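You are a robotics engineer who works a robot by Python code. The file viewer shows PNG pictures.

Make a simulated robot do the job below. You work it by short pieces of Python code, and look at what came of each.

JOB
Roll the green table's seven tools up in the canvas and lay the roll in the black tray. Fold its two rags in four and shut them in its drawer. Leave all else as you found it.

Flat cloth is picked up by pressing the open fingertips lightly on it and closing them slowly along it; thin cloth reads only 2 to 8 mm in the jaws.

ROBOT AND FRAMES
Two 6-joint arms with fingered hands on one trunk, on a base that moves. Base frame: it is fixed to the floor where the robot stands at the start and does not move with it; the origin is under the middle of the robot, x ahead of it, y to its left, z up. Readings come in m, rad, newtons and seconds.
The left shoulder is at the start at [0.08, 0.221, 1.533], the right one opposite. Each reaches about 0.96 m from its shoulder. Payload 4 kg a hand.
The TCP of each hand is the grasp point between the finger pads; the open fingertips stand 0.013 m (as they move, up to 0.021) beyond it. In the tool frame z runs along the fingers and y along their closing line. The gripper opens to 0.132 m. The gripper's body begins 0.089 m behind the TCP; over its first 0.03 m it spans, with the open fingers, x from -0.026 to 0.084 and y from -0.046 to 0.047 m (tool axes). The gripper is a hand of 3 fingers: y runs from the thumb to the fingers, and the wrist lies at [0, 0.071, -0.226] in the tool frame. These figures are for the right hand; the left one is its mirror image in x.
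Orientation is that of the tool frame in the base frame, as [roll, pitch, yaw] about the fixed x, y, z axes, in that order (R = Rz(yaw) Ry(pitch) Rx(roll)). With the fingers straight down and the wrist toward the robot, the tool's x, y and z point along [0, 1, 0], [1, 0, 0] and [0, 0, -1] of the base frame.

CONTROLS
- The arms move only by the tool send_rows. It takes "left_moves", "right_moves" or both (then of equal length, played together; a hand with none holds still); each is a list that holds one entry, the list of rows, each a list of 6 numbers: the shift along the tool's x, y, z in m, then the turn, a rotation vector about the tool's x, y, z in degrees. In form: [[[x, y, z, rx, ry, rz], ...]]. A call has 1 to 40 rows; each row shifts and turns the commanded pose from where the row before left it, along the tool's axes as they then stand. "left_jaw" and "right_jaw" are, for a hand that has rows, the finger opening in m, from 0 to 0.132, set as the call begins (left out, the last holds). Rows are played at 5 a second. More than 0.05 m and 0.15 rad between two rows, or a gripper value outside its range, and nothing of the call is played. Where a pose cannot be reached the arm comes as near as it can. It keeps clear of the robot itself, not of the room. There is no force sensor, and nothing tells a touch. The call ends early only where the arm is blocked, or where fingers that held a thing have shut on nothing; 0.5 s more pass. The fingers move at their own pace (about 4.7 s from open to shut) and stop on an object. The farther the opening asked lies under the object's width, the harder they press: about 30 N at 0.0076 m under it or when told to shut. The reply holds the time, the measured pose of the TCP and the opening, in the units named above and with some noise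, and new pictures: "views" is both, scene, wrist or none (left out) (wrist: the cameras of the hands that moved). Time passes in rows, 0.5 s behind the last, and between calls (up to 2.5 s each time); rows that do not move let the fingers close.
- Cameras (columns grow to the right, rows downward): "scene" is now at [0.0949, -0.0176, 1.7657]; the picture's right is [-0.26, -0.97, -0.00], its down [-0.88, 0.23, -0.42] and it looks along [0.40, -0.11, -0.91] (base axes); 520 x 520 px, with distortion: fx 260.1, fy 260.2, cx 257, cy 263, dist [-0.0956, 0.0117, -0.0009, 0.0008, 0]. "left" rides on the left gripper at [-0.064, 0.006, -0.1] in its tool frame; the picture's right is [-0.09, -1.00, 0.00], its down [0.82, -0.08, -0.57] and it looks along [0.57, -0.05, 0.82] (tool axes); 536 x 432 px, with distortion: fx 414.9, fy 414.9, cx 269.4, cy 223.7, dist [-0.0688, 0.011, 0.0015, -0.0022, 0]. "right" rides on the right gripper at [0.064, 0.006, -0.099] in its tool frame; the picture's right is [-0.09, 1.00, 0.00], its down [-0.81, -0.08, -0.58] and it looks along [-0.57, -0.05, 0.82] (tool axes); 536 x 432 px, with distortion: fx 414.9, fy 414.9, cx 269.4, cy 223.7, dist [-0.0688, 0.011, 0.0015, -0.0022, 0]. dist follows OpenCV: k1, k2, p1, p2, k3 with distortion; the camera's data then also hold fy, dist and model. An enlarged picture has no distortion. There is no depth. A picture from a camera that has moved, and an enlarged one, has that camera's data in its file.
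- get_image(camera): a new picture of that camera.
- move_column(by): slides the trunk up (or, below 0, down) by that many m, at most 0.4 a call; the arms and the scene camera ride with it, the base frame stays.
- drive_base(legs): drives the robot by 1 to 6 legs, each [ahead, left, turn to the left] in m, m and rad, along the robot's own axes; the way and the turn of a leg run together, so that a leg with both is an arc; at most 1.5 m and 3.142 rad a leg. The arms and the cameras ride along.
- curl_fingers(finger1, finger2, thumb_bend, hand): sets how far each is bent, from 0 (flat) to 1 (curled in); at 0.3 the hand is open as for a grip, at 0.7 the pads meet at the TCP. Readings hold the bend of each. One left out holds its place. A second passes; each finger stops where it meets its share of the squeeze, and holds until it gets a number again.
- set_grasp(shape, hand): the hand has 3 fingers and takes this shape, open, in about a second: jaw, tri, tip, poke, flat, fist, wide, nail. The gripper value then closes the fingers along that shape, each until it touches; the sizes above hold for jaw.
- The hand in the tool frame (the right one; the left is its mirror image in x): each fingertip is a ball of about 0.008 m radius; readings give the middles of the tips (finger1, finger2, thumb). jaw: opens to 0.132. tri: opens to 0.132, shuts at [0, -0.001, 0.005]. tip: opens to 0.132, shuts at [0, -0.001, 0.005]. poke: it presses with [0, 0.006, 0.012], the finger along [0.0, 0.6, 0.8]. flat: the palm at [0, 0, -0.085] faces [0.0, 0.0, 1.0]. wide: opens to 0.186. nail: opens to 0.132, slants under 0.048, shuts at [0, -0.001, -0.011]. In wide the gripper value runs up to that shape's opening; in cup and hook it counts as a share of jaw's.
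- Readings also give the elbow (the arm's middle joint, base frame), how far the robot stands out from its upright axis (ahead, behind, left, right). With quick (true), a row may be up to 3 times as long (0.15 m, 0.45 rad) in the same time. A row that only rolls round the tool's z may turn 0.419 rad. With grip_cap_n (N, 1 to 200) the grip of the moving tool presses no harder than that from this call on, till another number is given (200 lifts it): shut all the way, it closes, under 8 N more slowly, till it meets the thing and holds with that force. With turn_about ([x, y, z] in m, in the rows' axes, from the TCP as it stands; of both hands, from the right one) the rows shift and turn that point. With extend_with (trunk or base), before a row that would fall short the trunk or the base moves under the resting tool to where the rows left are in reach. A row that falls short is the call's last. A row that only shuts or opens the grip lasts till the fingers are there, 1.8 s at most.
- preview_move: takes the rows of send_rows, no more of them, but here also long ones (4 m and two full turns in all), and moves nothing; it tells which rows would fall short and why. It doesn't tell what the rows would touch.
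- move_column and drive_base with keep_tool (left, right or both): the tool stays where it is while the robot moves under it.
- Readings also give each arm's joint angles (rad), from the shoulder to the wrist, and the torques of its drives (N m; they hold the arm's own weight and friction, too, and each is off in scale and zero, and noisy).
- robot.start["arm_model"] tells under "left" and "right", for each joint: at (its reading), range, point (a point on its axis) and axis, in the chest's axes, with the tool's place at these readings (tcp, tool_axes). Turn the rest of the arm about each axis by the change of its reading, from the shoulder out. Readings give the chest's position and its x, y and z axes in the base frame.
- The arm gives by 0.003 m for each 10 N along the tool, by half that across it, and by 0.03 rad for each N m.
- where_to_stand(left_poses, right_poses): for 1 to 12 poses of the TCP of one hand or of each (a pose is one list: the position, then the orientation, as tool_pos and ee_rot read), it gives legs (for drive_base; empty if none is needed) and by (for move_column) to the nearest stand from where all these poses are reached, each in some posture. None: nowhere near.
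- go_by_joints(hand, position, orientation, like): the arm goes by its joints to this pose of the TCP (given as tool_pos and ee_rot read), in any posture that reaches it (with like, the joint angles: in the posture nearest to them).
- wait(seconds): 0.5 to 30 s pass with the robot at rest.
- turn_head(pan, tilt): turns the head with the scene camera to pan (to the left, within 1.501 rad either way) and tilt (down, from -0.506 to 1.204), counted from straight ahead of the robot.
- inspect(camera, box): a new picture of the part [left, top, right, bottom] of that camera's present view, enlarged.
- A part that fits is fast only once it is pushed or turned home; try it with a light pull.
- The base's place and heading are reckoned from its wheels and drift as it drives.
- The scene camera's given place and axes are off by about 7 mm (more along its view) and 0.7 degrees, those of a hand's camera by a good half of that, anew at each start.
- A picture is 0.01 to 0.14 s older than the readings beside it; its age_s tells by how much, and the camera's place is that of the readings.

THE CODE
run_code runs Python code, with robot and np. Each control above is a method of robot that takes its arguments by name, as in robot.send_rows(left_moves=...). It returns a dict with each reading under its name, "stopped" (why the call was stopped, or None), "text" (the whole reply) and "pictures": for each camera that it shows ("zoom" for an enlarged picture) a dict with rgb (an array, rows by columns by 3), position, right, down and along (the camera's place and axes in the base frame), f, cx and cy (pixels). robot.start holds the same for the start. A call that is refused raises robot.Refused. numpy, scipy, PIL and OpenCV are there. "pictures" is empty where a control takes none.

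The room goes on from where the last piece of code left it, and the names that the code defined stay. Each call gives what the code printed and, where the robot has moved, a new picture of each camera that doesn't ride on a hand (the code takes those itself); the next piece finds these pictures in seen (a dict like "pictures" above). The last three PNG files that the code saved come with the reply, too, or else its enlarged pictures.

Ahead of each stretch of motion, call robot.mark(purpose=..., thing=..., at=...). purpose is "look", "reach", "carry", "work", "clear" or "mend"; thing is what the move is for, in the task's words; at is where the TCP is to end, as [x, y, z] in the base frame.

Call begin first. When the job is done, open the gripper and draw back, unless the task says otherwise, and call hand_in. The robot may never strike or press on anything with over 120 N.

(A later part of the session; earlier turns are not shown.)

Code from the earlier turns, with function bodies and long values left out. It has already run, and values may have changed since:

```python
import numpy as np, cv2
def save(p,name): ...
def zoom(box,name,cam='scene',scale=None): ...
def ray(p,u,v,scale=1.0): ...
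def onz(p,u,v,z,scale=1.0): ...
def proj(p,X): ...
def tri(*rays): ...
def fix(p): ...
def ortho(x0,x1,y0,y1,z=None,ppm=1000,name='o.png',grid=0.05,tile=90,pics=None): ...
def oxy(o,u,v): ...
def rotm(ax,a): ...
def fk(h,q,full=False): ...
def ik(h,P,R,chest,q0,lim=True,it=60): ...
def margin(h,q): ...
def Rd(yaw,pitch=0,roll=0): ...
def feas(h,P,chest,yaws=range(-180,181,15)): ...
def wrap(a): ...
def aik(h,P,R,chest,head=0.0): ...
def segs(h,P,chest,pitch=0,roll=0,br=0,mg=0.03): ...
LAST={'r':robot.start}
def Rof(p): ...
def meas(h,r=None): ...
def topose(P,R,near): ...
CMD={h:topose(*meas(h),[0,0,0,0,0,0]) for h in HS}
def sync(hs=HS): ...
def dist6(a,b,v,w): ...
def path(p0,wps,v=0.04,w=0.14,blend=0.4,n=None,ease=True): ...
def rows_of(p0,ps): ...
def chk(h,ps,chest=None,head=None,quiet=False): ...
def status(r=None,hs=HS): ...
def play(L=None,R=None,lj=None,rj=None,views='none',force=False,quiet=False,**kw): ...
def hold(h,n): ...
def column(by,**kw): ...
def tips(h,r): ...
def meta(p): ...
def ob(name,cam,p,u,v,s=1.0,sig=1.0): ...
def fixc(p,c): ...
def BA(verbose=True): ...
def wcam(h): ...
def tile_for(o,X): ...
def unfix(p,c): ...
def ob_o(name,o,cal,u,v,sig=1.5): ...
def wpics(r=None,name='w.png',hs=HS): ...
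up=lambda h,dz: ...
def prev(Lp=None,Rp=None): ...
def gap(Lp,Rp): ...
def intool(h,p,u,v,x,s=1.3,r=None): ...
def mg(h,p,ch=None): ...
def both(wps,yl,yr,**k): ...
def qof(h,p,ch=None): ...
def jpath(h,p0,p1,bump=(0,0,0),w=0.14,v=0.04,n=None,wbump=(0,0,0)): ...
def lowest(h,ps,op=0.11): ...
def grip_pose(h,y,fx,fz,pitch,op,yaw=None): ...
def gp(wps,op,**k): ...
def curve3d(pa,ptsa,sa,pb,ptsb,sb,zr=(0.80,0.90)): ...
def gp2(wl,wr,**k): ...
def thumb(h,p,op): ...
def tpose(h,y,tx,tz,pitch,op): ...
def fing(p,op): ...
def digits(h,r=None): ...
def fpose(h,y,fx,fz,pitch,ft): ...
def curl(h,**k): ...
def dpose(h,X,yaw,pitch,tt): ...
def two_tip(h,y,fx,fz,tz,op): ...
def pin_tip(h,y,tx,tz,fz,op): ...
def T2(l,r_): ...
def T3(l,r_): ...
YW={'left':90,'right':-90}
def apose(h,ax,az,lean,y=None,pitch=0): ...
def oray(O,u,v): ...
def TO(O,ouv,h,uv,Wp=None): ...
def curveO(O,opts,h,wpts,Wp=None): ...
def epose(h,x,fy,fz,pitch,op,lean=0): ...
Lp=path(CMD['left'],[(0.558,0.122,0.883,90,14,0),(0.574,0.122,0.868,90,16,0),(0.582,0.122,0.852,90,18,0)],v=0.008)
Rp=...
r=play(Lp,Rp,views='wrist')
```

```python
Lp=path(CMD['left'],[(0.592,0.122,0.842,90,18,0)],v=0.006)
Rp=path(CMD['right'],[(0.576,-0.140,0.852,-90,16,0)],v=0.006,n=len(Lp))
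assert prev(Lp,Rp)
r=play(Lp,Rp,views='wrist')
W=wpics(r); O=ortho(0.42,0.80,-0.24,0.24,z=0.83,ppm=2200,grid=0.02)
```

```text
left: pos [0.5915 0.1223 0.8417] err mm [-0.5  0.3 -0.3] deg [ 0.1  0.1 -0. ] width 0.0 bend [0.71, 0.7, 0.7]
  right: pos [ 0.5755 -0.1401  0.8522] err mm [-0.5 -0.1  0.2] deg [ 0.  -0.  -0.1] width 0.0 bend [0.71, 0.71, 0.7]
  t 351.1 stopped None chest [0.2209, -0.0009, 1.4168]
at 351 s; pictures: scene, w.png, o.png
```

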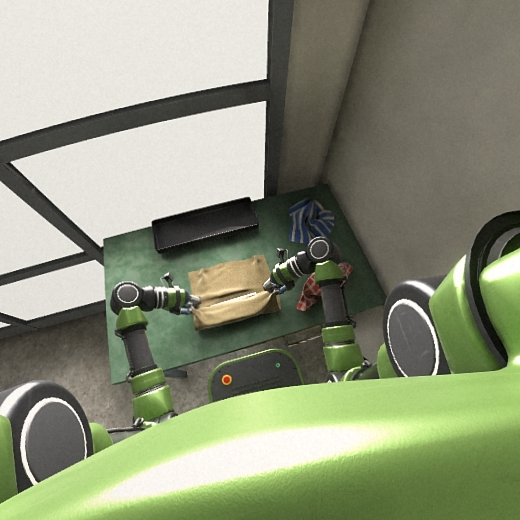

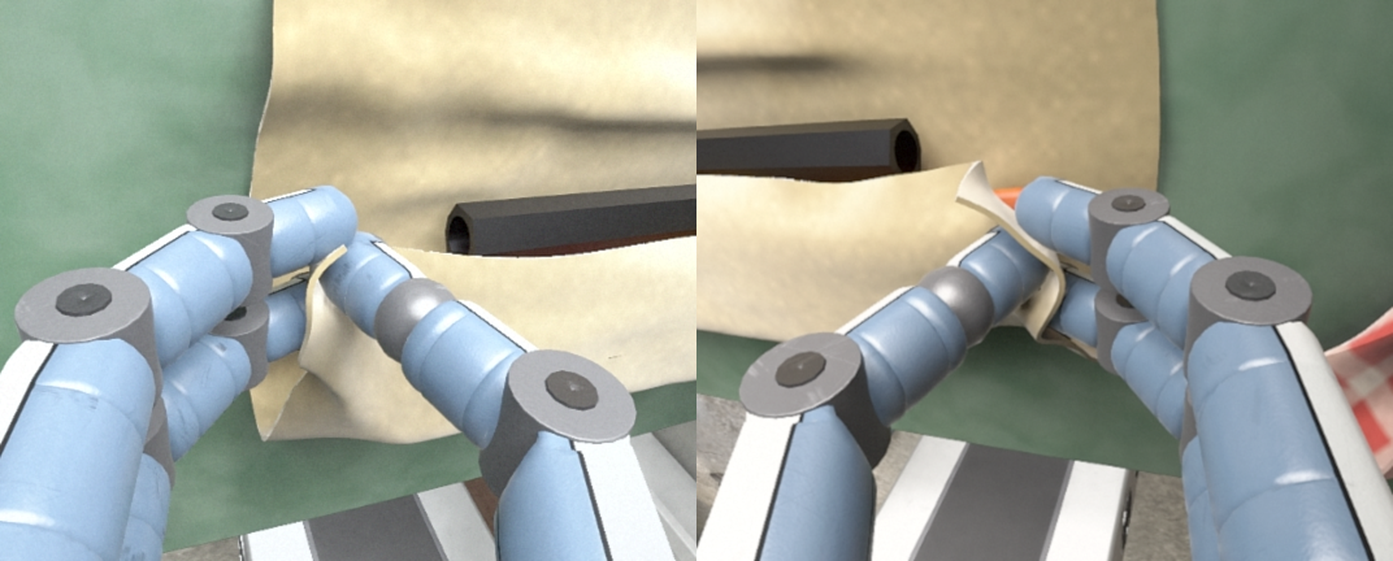

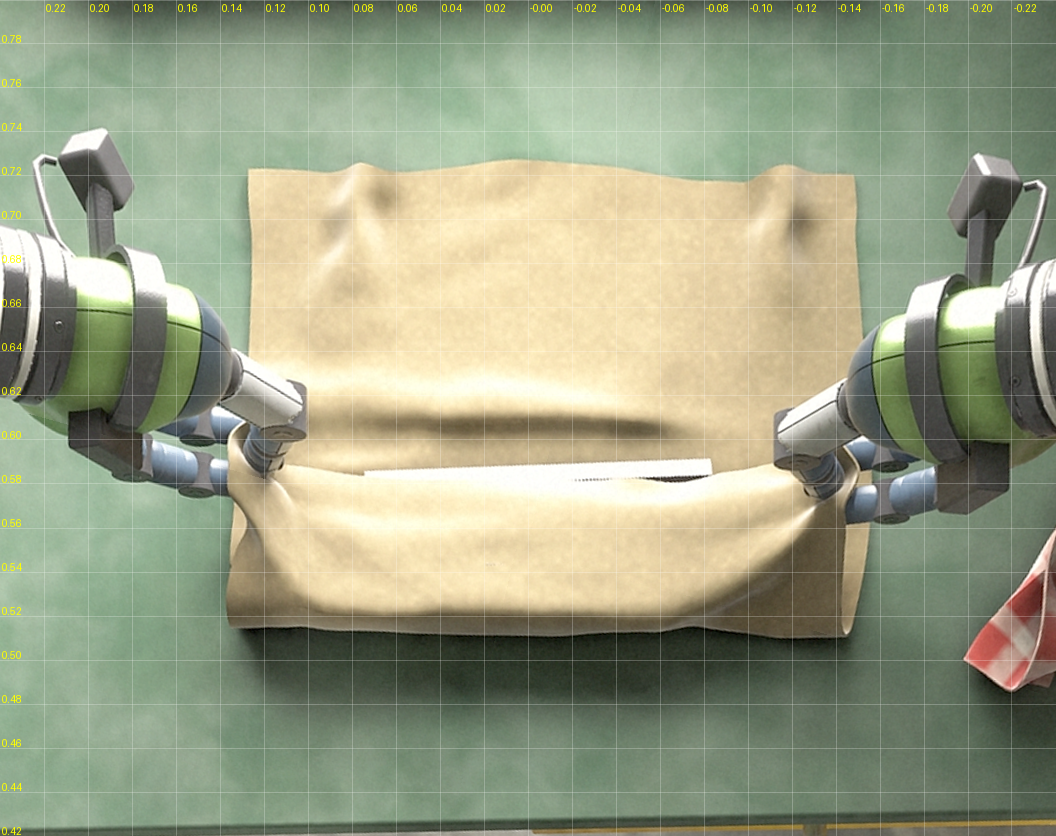

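```python
robot.mark(purpose='clear',thing='canvas',at=[0.60,0.12,0.875])
r=play([CMD['left'].copy()]*3,[CMD['right'].copy()]*3,lj=0.034,rj=0.034,quiet=True)
if r['stopped']: sync()
robot.mark(purpose='reach',thing='canvas',at=[0.715,0.078,0.814])
Lp=path(CMD['left'],[(0.598,0.120,0.872,90,14,0,0.012),(0.66,0.10,0.875,90,6,0),(0.713,0.079,0.846,90,0,0)],v=0.025)
Rp=path(CMD['right'],[(0.583,-0.140,0.880,-90,14,0,0.012),(0.65,-0.13,0.88,-90,6,0),(0.711,-0.119,0.846,-90,0,0)],v=0.025,n=len(Lp))
assert prev(Lp,Rp)
r=play(Lp,Rp,views='wrist')
W=wpics(r); O=ortho(0.42,0.80,-0.24,0.24,z=0.82,ppm=2200,grid=0.02)
```

```text
left: pos [0.7126 0.0798 0.8456] err mm [-0.4  0.8 -0.4] deg [ 0.1 -0.1 -0.1] width 0.035 bend [0.6, 0.59, 0.59]
  right: pos [ 0.7108 -0.1194  0.8468] err mm [-0.2 -0.4  0.8] deg [-0.   0.1 -0.1] width 0.035 bend [0.6, 0.6, 0.6]
  t 355.1 stopped None chest [0.2223, -0.0011, 1.4168]
at 356 s; pictures: scene, w.png, o.png
```

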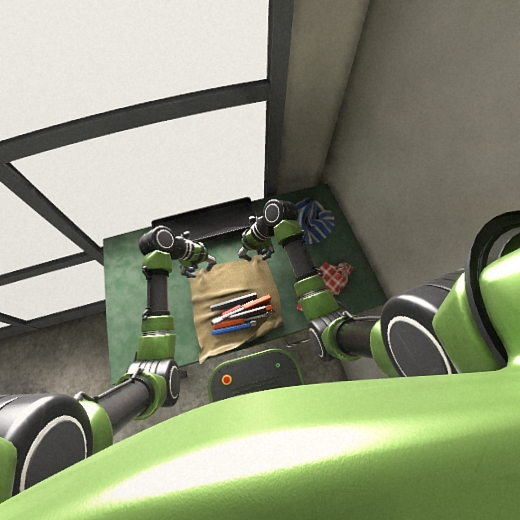

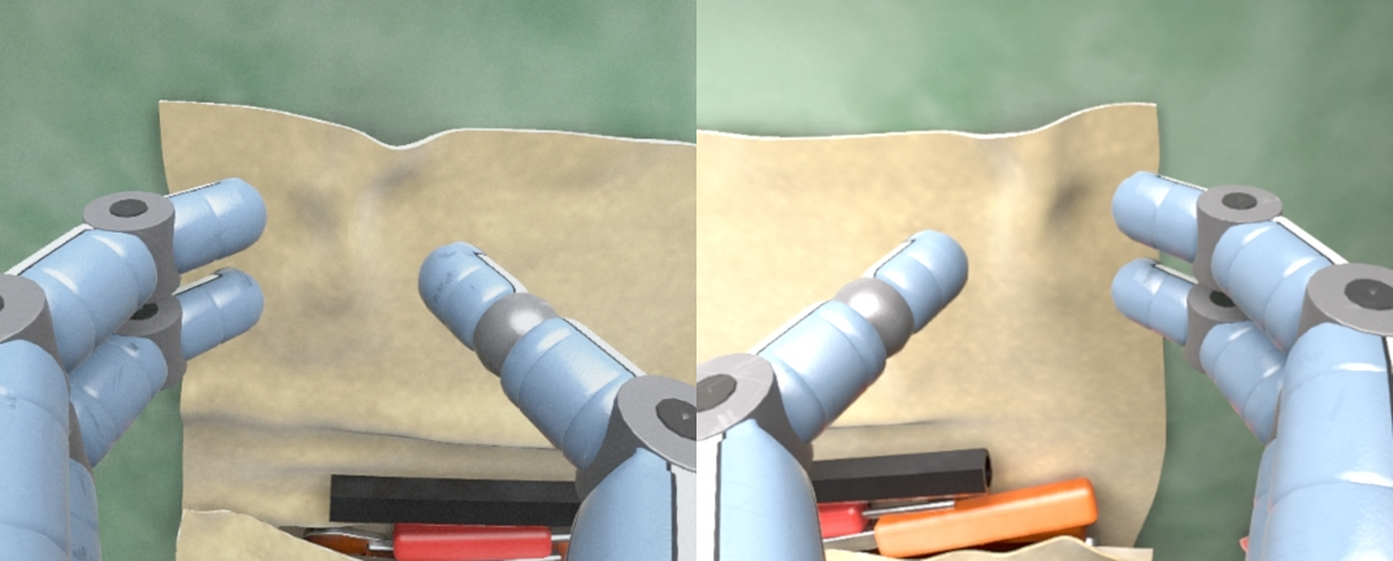

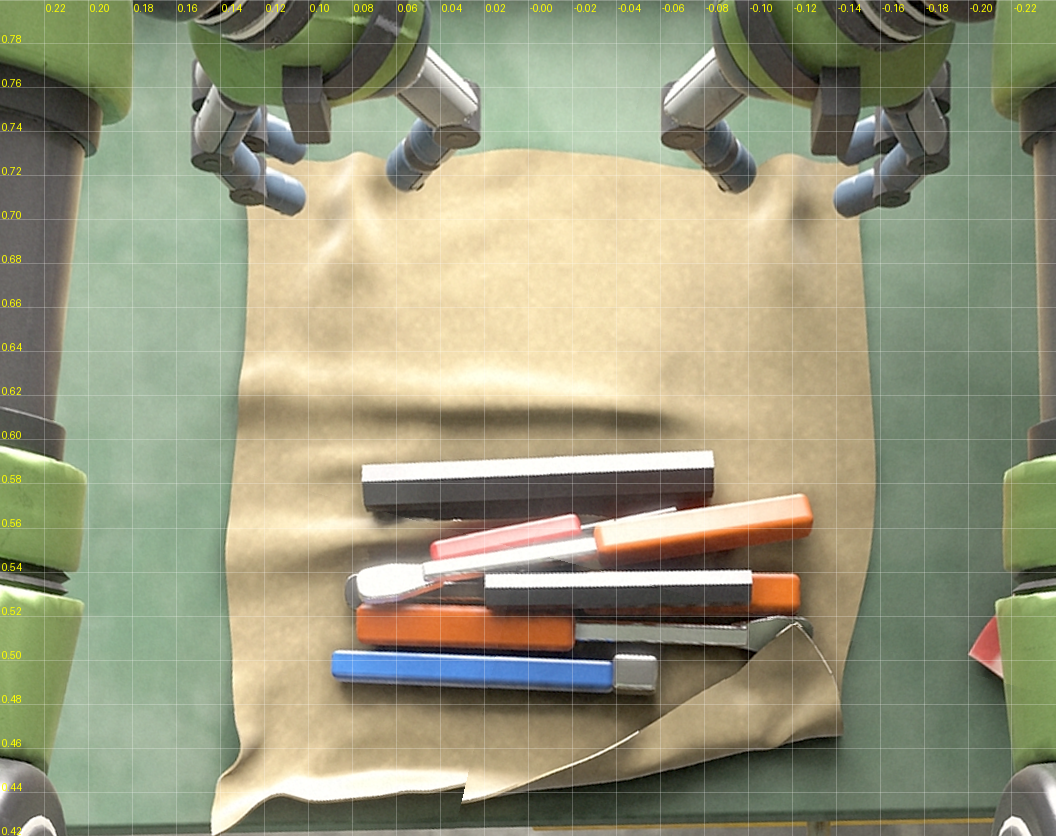

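```python
O=ortho(0.38,0.80,-0.24,0.24,z=0.812,ppm=2200,grid=0.02)
W=wpics()
```

```text
at 358 s; pictures: o.png, w.png
```

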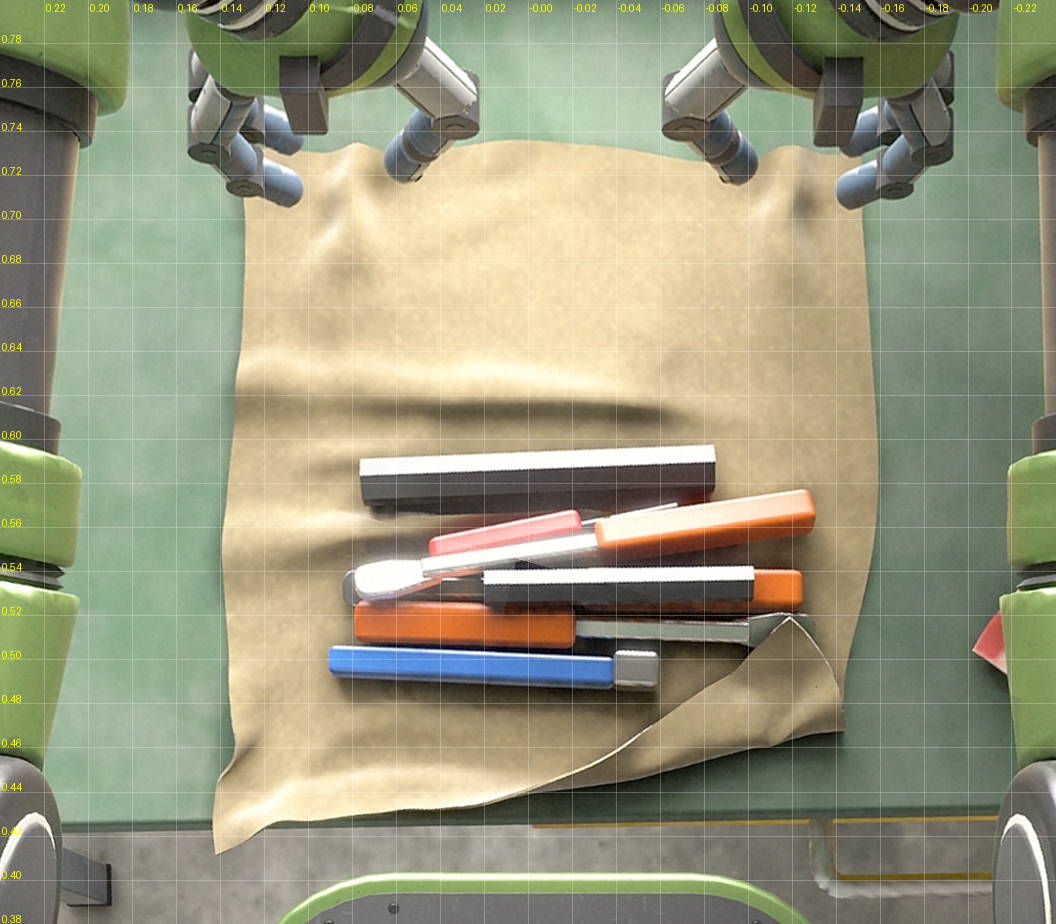

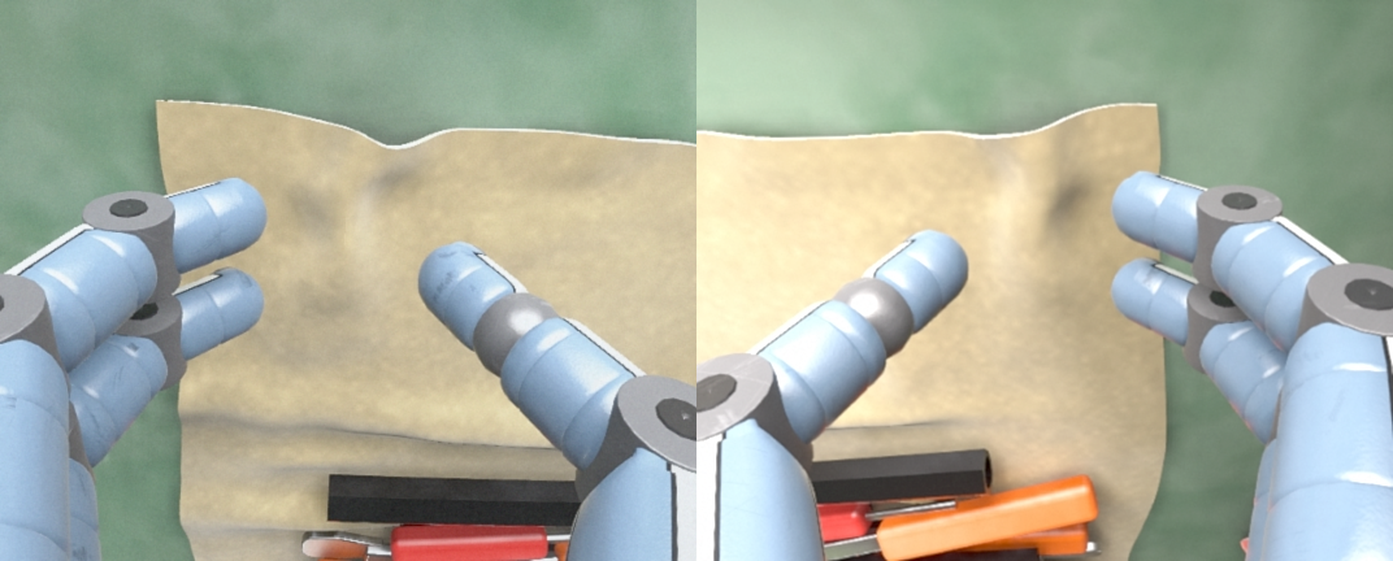

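```python
print([ (j['range']) for j in robot.start['arm_model']['left']['joints']] if 'joints' in robot.start['arm_model']['left'] else robot.start['arm_model']['left'])
O=ortho(0.44,0.62,-0.17,0.15,z=0.814,ppm=4000,grid=0.02,tile=60)
```

```text
{'at': [-0.41312, 0.20211, 0.0, 1.15838, 0.28658, -1.9991, 0.44558], 'range': [[-1.8675, 1.8675], [-1.15192, 2.16421], [0.0, 0.0], [0.03491, 2.56563], [-2.86234, 2.86234], [-2.00713, 2.00713], [-3.00197, 3.00197]], 'point': [[0.0769, 0.2219, 0.1037], [0.0771, 0.2218, 0.0001], [0.098, 0.2127, -0.11], [0.1808, 0.1765, -0.3594], [0.2717, 0.1366, -0.4191], [0.4801, 0.0453, -0.4672], [0.4352, 0.0453, -0.521]], 'axis': [[-0.0019, 0.0007, 1.0], [-0.4015, -0.9159, -0.0001], [0.0, 0.0, 0.0], [-0.4015, -0.9159, -0.0001], [-0.8961, 0.3928, 0.2068], [-0.3316, -0.902, 0.2765], [0.6407, -0.0002, 0.7678]], 'slides': [False, False, False, False, False, False, False], 'tcp': [0.41, 0.0452, -0.693], 'tool_axes': [[0.0007, 1.0, -0.0004], [1.0, -0.0007, 0.0027], [0.0027, -0.0004, -1.0]]}
at 358 s; pictures: o.png
```

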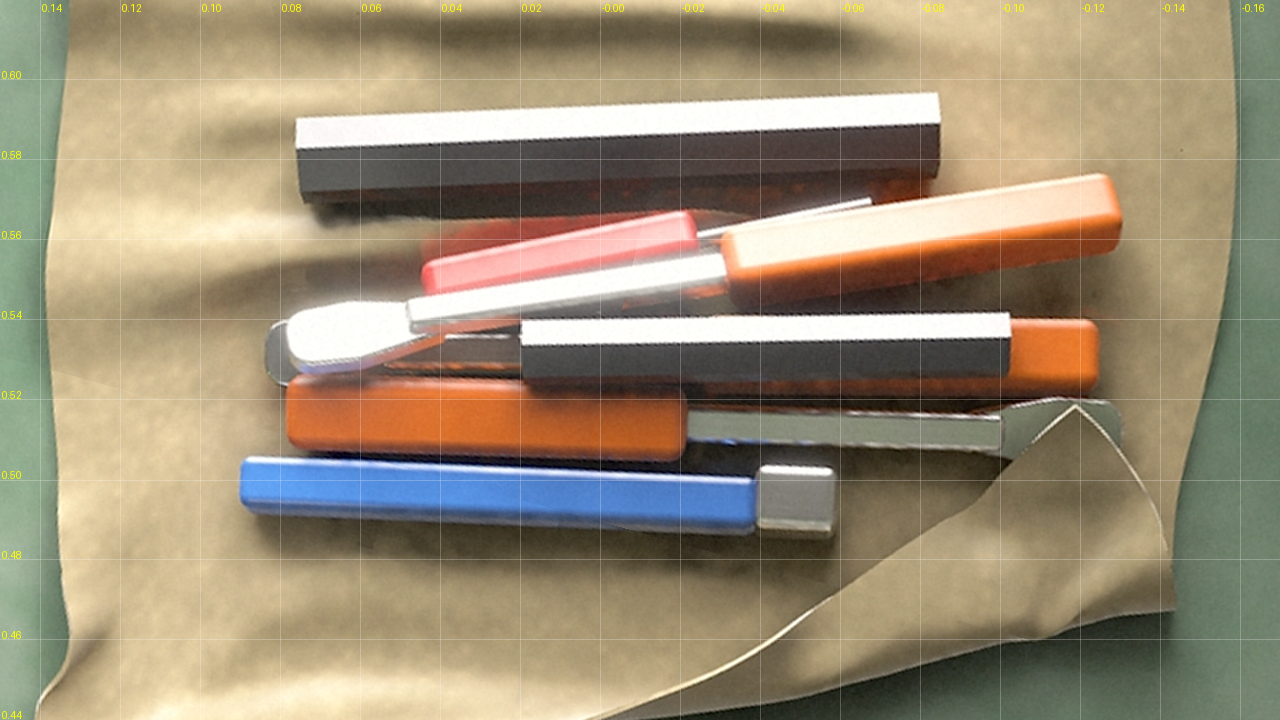

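```python
ch=np.array(LAST['r']['chest position'])
for dx in (0,-0.1):
  for dz in (0,0.08,-0.08):
    c=ch+[dx,0,dz]
    print('dx',dx,'dz',dz)
    for h,P in (('left',(0.50,0.03,0.82)),('left',(0.56,0.03,0.86)),('left',(0.43,0.13,0.82)),('right',(0.50,0.0,0.82))):
        print('  ',h,P,[ (br,segs(h,np.array(P),c,0,0,br,0.08)) for br in (0,1)])
print(LAST['r']['left_joint angles'],LAST['r']['right_joint angles'])
```

```text
dx 0 dz 0
   left (0.5, 0.03, 0.82) [(0, [[-180, -125], [40, 125], [145, 175]]), (1, [[-180, -125], [40, 115], [160, 175]])]
   left (0.56, 0.03, 0.86) [(0, [[-180, -125], [55, 130], [155, 175]]), (1, [[-180, -125], [55, 115], [170, 175]])]
   left (0.43, 0.13, 0.82) [(0, [[-180, -120], [50, 140], [150, 175]]), (1, [[-180, -120], [50, 130], [160, 175]])]
   right (0.5, 0.0, 0.82) [(0, [[-180, -145], [-120, -35], [130, 175]]), (1, [[-180, -155], [-110, -35], [130, 175]])]
dx 0 dz 0.08
   left (0.5, 0.03, 0.82) [(0, [[-180, -105], [15, 130], [145, 175]]), (1, [[-180, -105], [15, 115], [155, 175]])]
   left (0.56, 0.03, 0.86) [(0, [[-180, -105], [35, 135], [155, 175]]), (1, [[-180, -105], [35, 120], [165, 175]])]
   left (0.43, 0.13, 0.82) [(0, [[-180, -95], [25, 140], [150, 175]]), (1, [[-180, -95], [25, 135], [160, 175]])]
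   right (0.5, 0.0, 0.82) [(0, [[-180, -140], [-125, -10], [110, 175]]), (1, [[-180, -155], [-110, -10], [110, 175]])]
dx 0 dz -0.08
   left (0.5, 0.03, 0.82) [(0, [[-180, -140], [55, 125], [150, 175]]), (1, [[-180, -140], [55, 110], [165, 175]])]
   left (0.56, 0.03, 0.86) [(0, [[-180, -140], [70, 130], [155, 175]]), (1, [[-180, -140], [70, 115], [170, 175]])]
   left (0.43, 0.13, 0.82) [(0, [[-180, -135], [65, 135], [155, 175]]), (1, [[-180, -135], [65, 125], [165, 175]])]
   right (0.5, 0.0, 0.82) [(0, [[-180, -145], [-120, -50], [145, 175]]), (1, [[-180, -160], [-105, -50], [145, 175]])]
dx -0.1 dz 0
   left (0.5, 0.03, 0.82) [(0, [[-180, -110], [45, 135], [160, 175]]), (1, [[-180, -110], [45, 120], [175, 175]])]
   left (0.56, 0.03, 0.86) [(0, [[-180, -115], [55, 140], [165, 175]]), (1, [[-180, -115], [55, 125]])]
   left (0.43, 0.13, 0.82) [(0, [[-180, -105], [60, 150], [170, 175]]), (1, [[-180, -105], [60, 135]])]
   right (0.5, 0.0, 0.82) [(0, [[-180, -155], [-135, -40], [115, 175]]), (1, [[-180, -170], [-120, -40], [115, 175]])]
dx -0.1 dz 0.08
   left (0.5, 0.03, 0.82) [(0, [[-180, -90], [25, 140], [155, 175]]), (1, [[-180, -90], [25, 125], [170, 175]])]
   left (0.56, 0.03, 0.86) [(0, [[-180, -95], [35, 140], [165, 175]]), (1, [[-180, -95], [35, 125], [175, 175]])]
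   left (0.43, 0.13, 0.82) [(0, [[-180, -85], [40, 150], [165, 175]]), (1, [[-180, -85], [40, 140], [175, 175]])]
   right (0.5, 0.0, 0.82) [(0, [[-180, -155], [-135, -20], [90, 175]]), (1, [[-180, -165], [-120, -20], [90, 175]])]
dx -0.1 dz -0.08
   left (0.5, 0.03, 0.82) [(0, [[-180, -130], [65, 135], [160, 175]]), (1, [[-180, -130], [65, 120], [175, 175]])]
   left (0.56, 0.03, 0.86) [(0, [[-180, -130], [75, 140], [165, 175]]), (1, [[-180, -130], [75, 120]])]
   left (0.43, 0.13, 0.82) [(0, [[-180, -120], [80, 150], [170, 175]]), (1, [[-175, -120], [80, 135]])]
   right (0.5, 0.0, 0.82) [(0, [[-180, -155], [-130, -60], [130, 175]]), (1, [[-180, -175], [-115, -60], [130, 175]])]
[-0.169, 0.094, 0.0, 1.66, 0.684, -1.604, 1.812] [-0.077, 0.079, 0.0, 1.681, 0.7, -1.665, 1.752]
at 358 s; pictures: none, as the robot has not moved
```

```python
YW['left']=-180
p1=np.array([0.497,0.036,0.865,-180,5,0])
Lp=jpath('left',CMD['left'],p1,bump=(0,0.07,0.05))
print(len(Lp),chk('left',Lp)); gap(Lp,[CMD['right']]); lo=lowest('left',Lp,0.06); print(lo['zmin'].min(),lo['xmax'])
assert prev(Lp,None)
robot.mark(purpose='mend',thing='tools',at=[0.497,0.036,0.82])
r=play(Lp,None,lj=0.062,views='wrist')
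W=wpics(r); O=ortho(0.38,0.80,-0.24,0.24,z=0.812,ppm=2200,grid=0.02)
```

```text
chk left: 37 rows, min margin 0.24 at row 29 [   0.535    0.089    0.894 -142.45   -16.162   24.926], max joint step 0.16
37 (np.float64(0.24318050268116664), np.float64(0.1615550238617547))
  hands gap min 0.095 at row 0
0.838 0.7955089063872033
  left: pos [0.4977 0.0362 0.8647] err mm [ 0.7  0.2 -0.3] deg [ 0.2 -0.3  0.3] width 0.0611 bend [0.51, 0.52, 0.52]
  t 365.5 stopped None chest [0.2215, -0.0011, 1.4168]
at 366 s; pictures: scene, w.png, o.png
```

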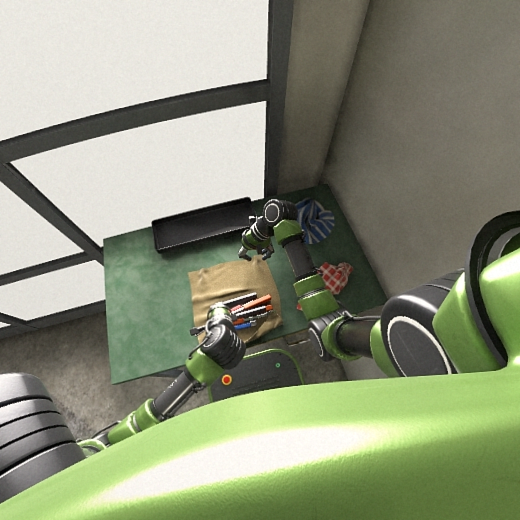

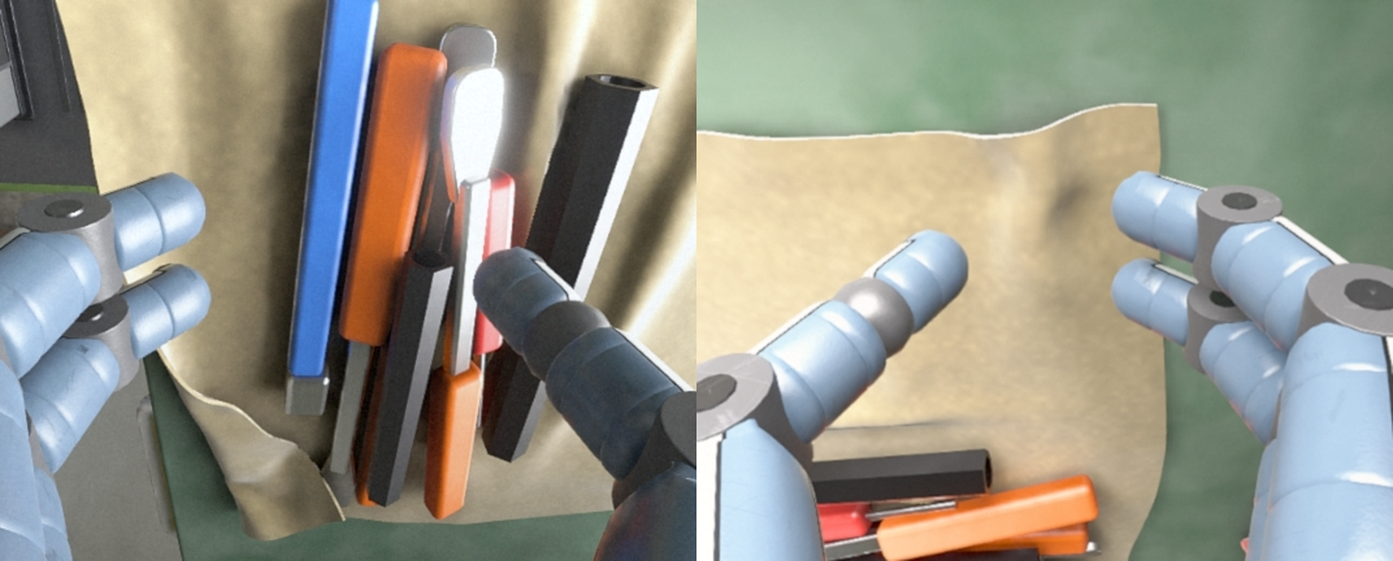

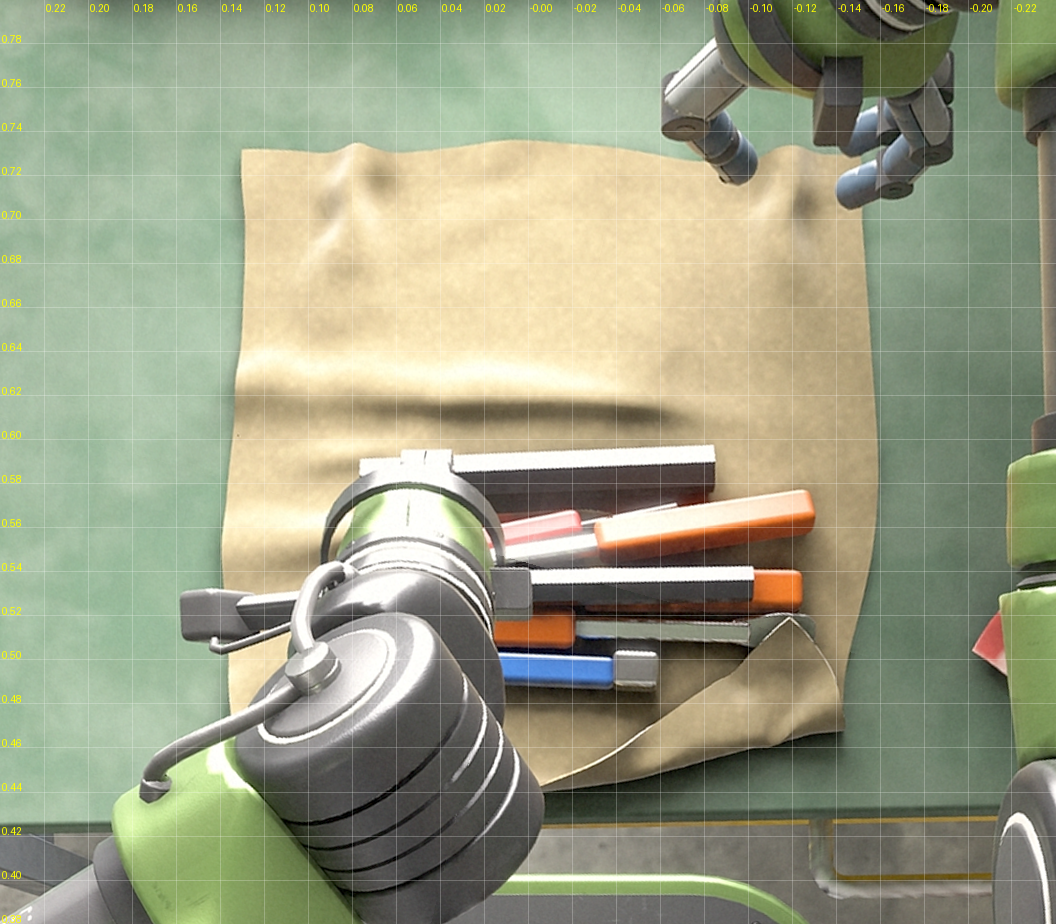

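```python
C0=O['pics'][0]['position']; print(C0)
def TH(xy,z,h,uv):
    d=np.r_[xy,z]-C0; d/=np.linalg.norm(d)
    X,e=tri((C0,d),ray(W[h],uv[0]-(697 if h=='right' else 0),uv[1],1.3)); return np.round(X,4),round(float(e),4)
F={'B left end mid':((0.516,0.078),(418,47)),'B right end mid':((0.514,-0.021),(364,341)),'gauge body right end':((0.495,-0.039),(311,373)),
'chrome left top':((0.537,0.0195),(432,252)),'C shaft left':((0.542,0.048),(477,180)),'C shaft right':((0.553,-0.031),(462,368)),'C blade tip':((0.535,0.078),(475,68)),
'valve left':((0.551,0.044),(503,175)),'black left top':((0.586,0.076),(628,76)),'C handle right':((0.570,-0.129),(448,515)),'A blade tip':((0.531,0.084),(468,26))}
for k,(a,b) in F.items(): print(k,TH(a,0.814,'left',b))
z=zoom([180,0,460,330],'z.png',cam='left',scale=2)
```

```text
[ 0.3162 -0.0158  1.6605]
Traceback (most recent call last):
  File "code155", line 8, in <module>
    for k,(a,b) in F.items(): print(k,TH(a,0.814,'left',b))
                                      ~~^^^^^^^^^^^^^^^^^^
  File "code155", line 4, in TH
    X,e=tri((C0,d),ray(W[h],uv[0]-(697 if h=='right' else 0),uv[1],1.3)); return np.round(X,4),round(float(e),4)
                                                                                                     ~~~~~^^^
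TypeError: float() argument must be a string or a real number, not 'list'
at 366 s; pictures: none, as the robot has not moved
```

```python
def TH(xy,z,h,uv):
    d=np.r_[xy,z]-C0; d/=np.linalg.norm(d)
    X,e=tri((C0,d),ray(W[h],uv[0]-(697 if h=='right' else 0),uv[1],1.3)); return np.round(X,4),np.round(e,4)
for k,(a,b) in F.items(): print(k,TH(a,0.814,'left',b))
z=zoom([180,0,460,330],'z.png',cam='left',scale=2)
```

```text
B left end mid (array([0.5179, 0.0783, 0.8113]), array([0.0012, 0.0012]))
B right end mid (array([ 0.5142, -0.021 ,  0.8169]), array([0.0008, 0.0008]))
gauge body right end (array([ 0.4959, -0.0391,  0.8146]), array([0.001, 0.001]))
chrome left top (array([0.5337, 0.019 , 0.8201]), array([0.0016, 0.0016]))
C shaft left (array([0.5387, 0.0471, 0.8262]), array([0.0001, 0.0001]))
C shaft right (array([ 0.5522, -0.0307,  0.8205]), array([0.001, 0.001]))
C blade tip (array([0.5321, 0.0768, 0.824 ]), array([0.0003, 0.0003]))
valve left (array([0.5513, 0.0441, 0.8138]), array([0.0002, 0.0002]))
black left top (array([0.5883, 0.0762, 0.8046]), array([0.001, 0.001]))
C handle right (array([ 0.5682, -0.128 ,  0.821 ]), array([0.0003, 0.0003]))
A blade tip (array([0.5323, 0.0846, 0.8093]), array([0.0002, 0.0002]))
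at 366 s; pictures: z.png
```

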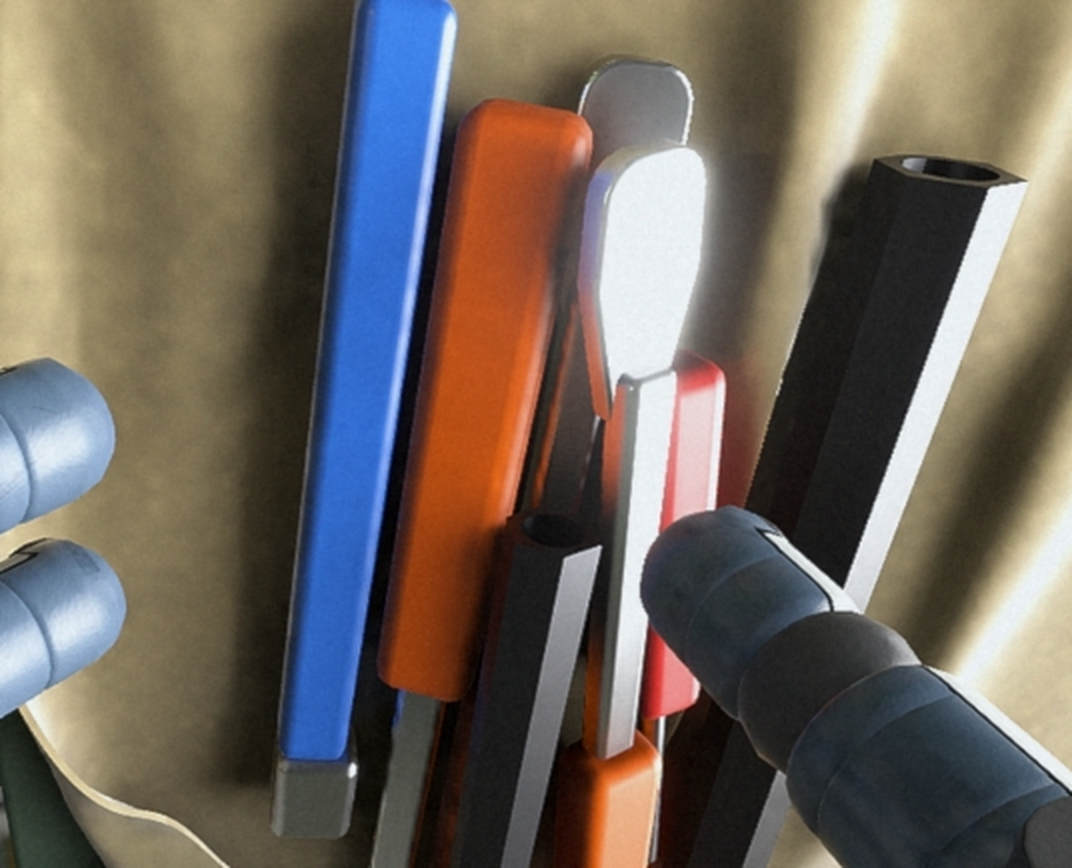

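```python
op=0.044; y=0.031
wp=[np.r_[tpose('left',y,0.522,0.836,11,op),0.012],np.r_[tpose('left',y,0.5258,0.8232,10,op),0.005],np.r_[tpose('left',y,0.5235,0.8200,7.3,op),0.003],
    np.r_[tpose('left',y,0.518,0.8160,3.3,op),0.004],np.r_[tpose('left',y,0.512,0.8125,0,op),0.004]]
Lp=path(CMD['left'],wp,blend=0.2); print(len(Lp)); assert prev(Lp,None)
r=play(Lp,None,lj=op,views='wrist')
print(tips('left',r)); W=wpics(r)
O=ortho(0.38,0.68,-0.2,0.2,z=0.812,ppm=2600,grid=0.02)
```

```text
11
  left: pos [0.4817 0.0313 0.8159] err mm [ 0.7  0.3 -0.8] deg [ 0.2 -0.1 -0. ] width 0.0453 bend [0.57, 0.57, 0.56]
  t 368.3 stopped None chest [0.2214, -0.0008, 1.4167]
[[0.4526 0.0438 0.8106]
 [0.4514 0.0185 0.8104]
 [0.5128 0.0312 0.8122]]
at 369 s; pictures: scene, w.png, o.png
```

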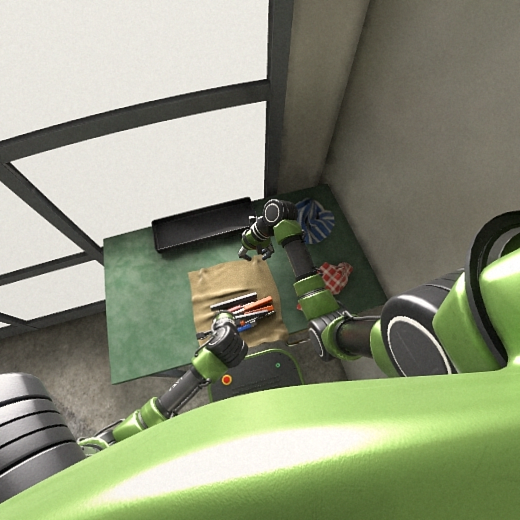

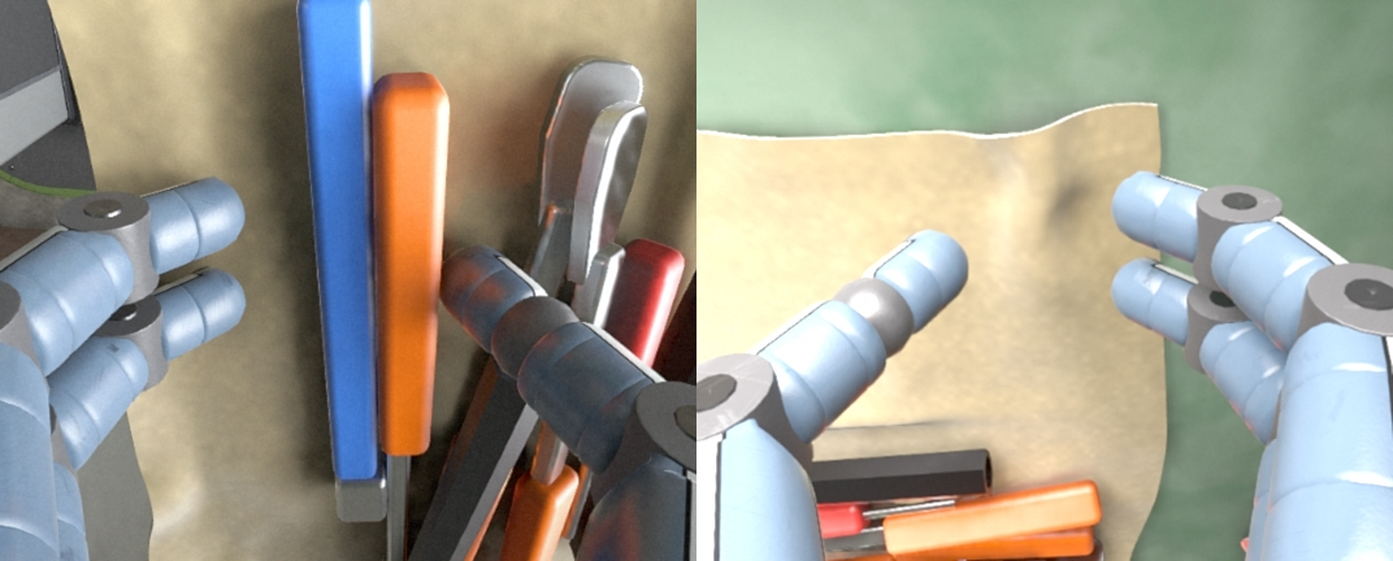

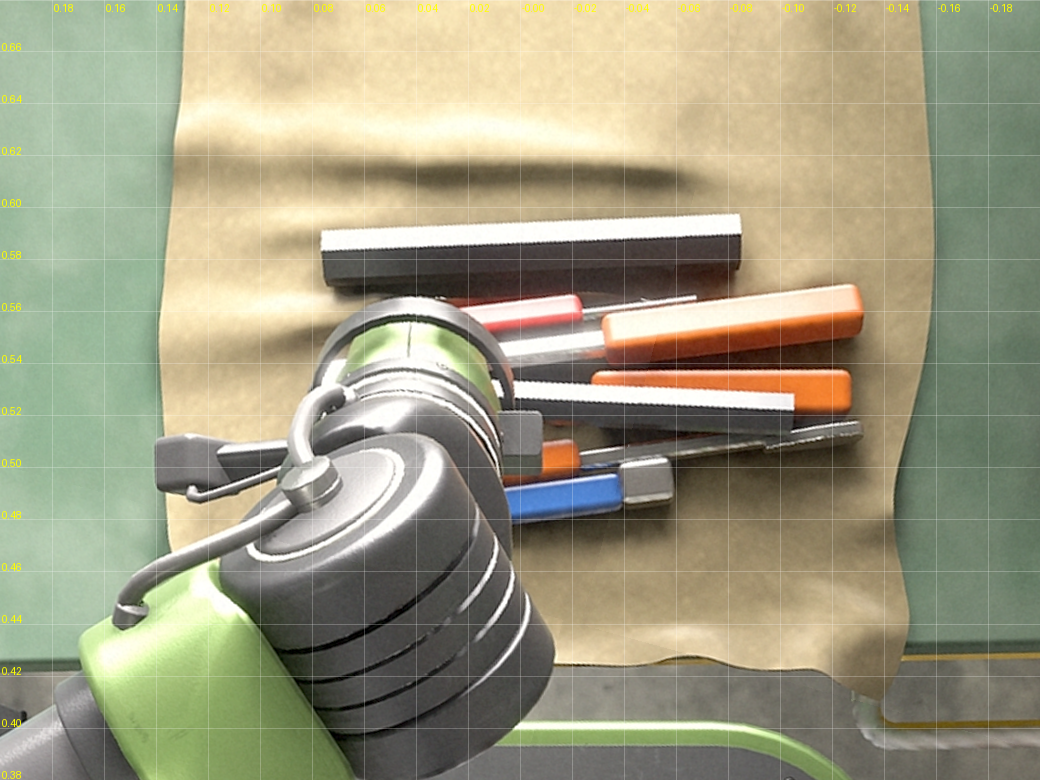

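```python
Lp=path(CMD['left'],[CMD['left']+[0.008,0,0.0005,3,0,0]],n=4,ease=False)+[]
Lp=Lp+[Lp[-1]]*3
assert prev(Lp,None)
r=play(Lp,None,lj=0.0,grip_cap_n=28,views='wrist'); print(tips('left',r)); W=wpics(r)
if r['left_gripper_width']>0.018:
    Lp=path(CMD['left'],[np.r_[CMD['left']+[-0.002,0,0.018,-1,0,0],0.006],np.r_[CMD['left']+[0.006,0.003,0.048,-3,0,0],0.012]])
    assert prev(Lp,None)
    r=play(Lp,None,views='wrist'); W=wpics(r)
O=ortho(0.38,0.68,-0.2,0.2,z=0.812,ppm=2600,grid=0.02)
```

```text
left: pos [0.4892 0.0316 0.8167] err mm [ 0.2  0.6 -0.5] deg [ 0.1 -0.1  0.2] width 0.0251 bend [0.63, 0.64, 0.63]
  t 370.9 stopped None chest [0.2215, -0.0009, 1.4167]
[[0.4685 0.0429 0.8112]
 [0.4704 0.0191 0.8113]
 [0.5077 0.0325 0.8145]]
  left: pos [0.4949 0.034  0.864 ] err mm [-0.1  0.  -1.2] deg [0.2 0.1 0.2] width 0.0254 bend [0.63, 0.64, 0.62]
  t 373.5 stopped None chest [0.2215, -0.0009, 1.4167]
at 374 s; pictures: scene, w.png, o.png
```

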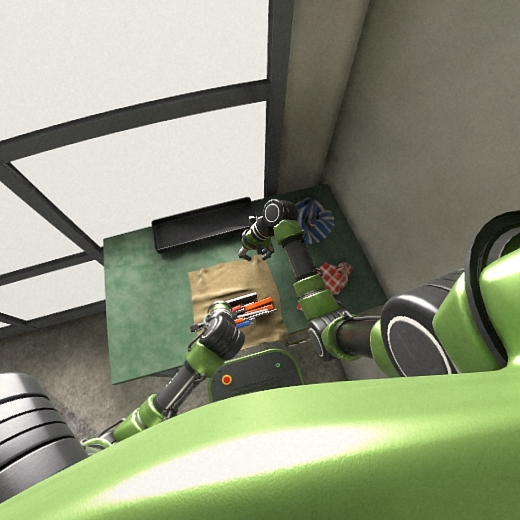

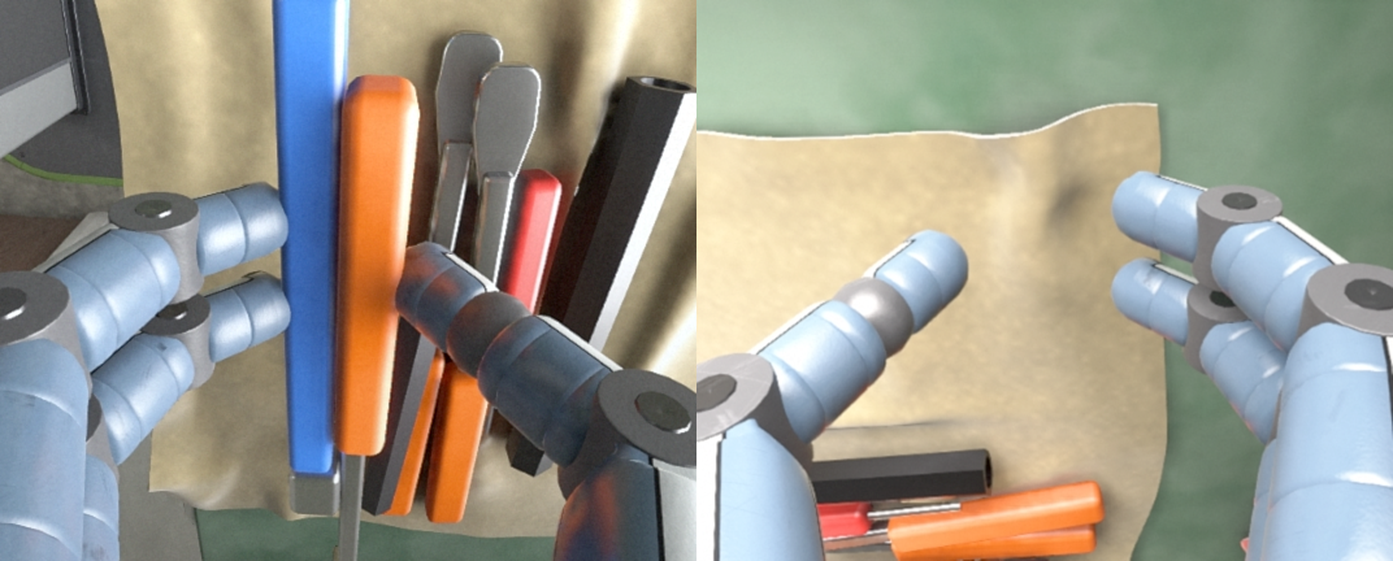

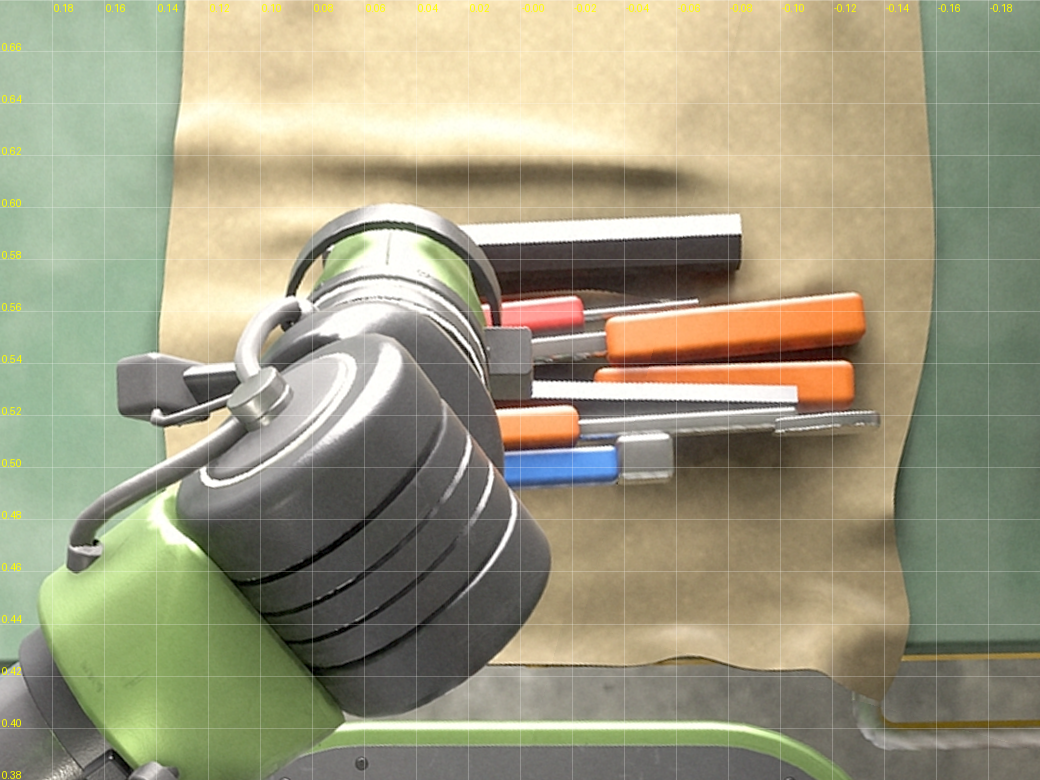

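```python
robot.mark(purpose='carry',thing='tools',at=[0.556,0.039,0.838])
Lp=path(CMD['left'],[(0.545,0.039,0.862,-180,2,0,0.018),(0.5555,0.039,0.8375,-180,5,0,0.007)])
assert prev(Lp,None)
r=play(Lp,None,views='wrist'); W=wpics(r)
O=ortho(0.38,0.68,-0.2,0.2,z=0.82,ppm=2600,grid=0.02)
```

```text
left: pos [0.5557 0.0393 0.8367] err mm [ 0.2  0.3 -0.8] deg [ 0.3 -0.1  0.2] width 0.0251 bend [0.63, 0.64, 0.62]
  t 376.4 stopped None chest [0.2216, -0.001, 1.4168]
at 377 s; pictures: scene, w.png, o.png
```

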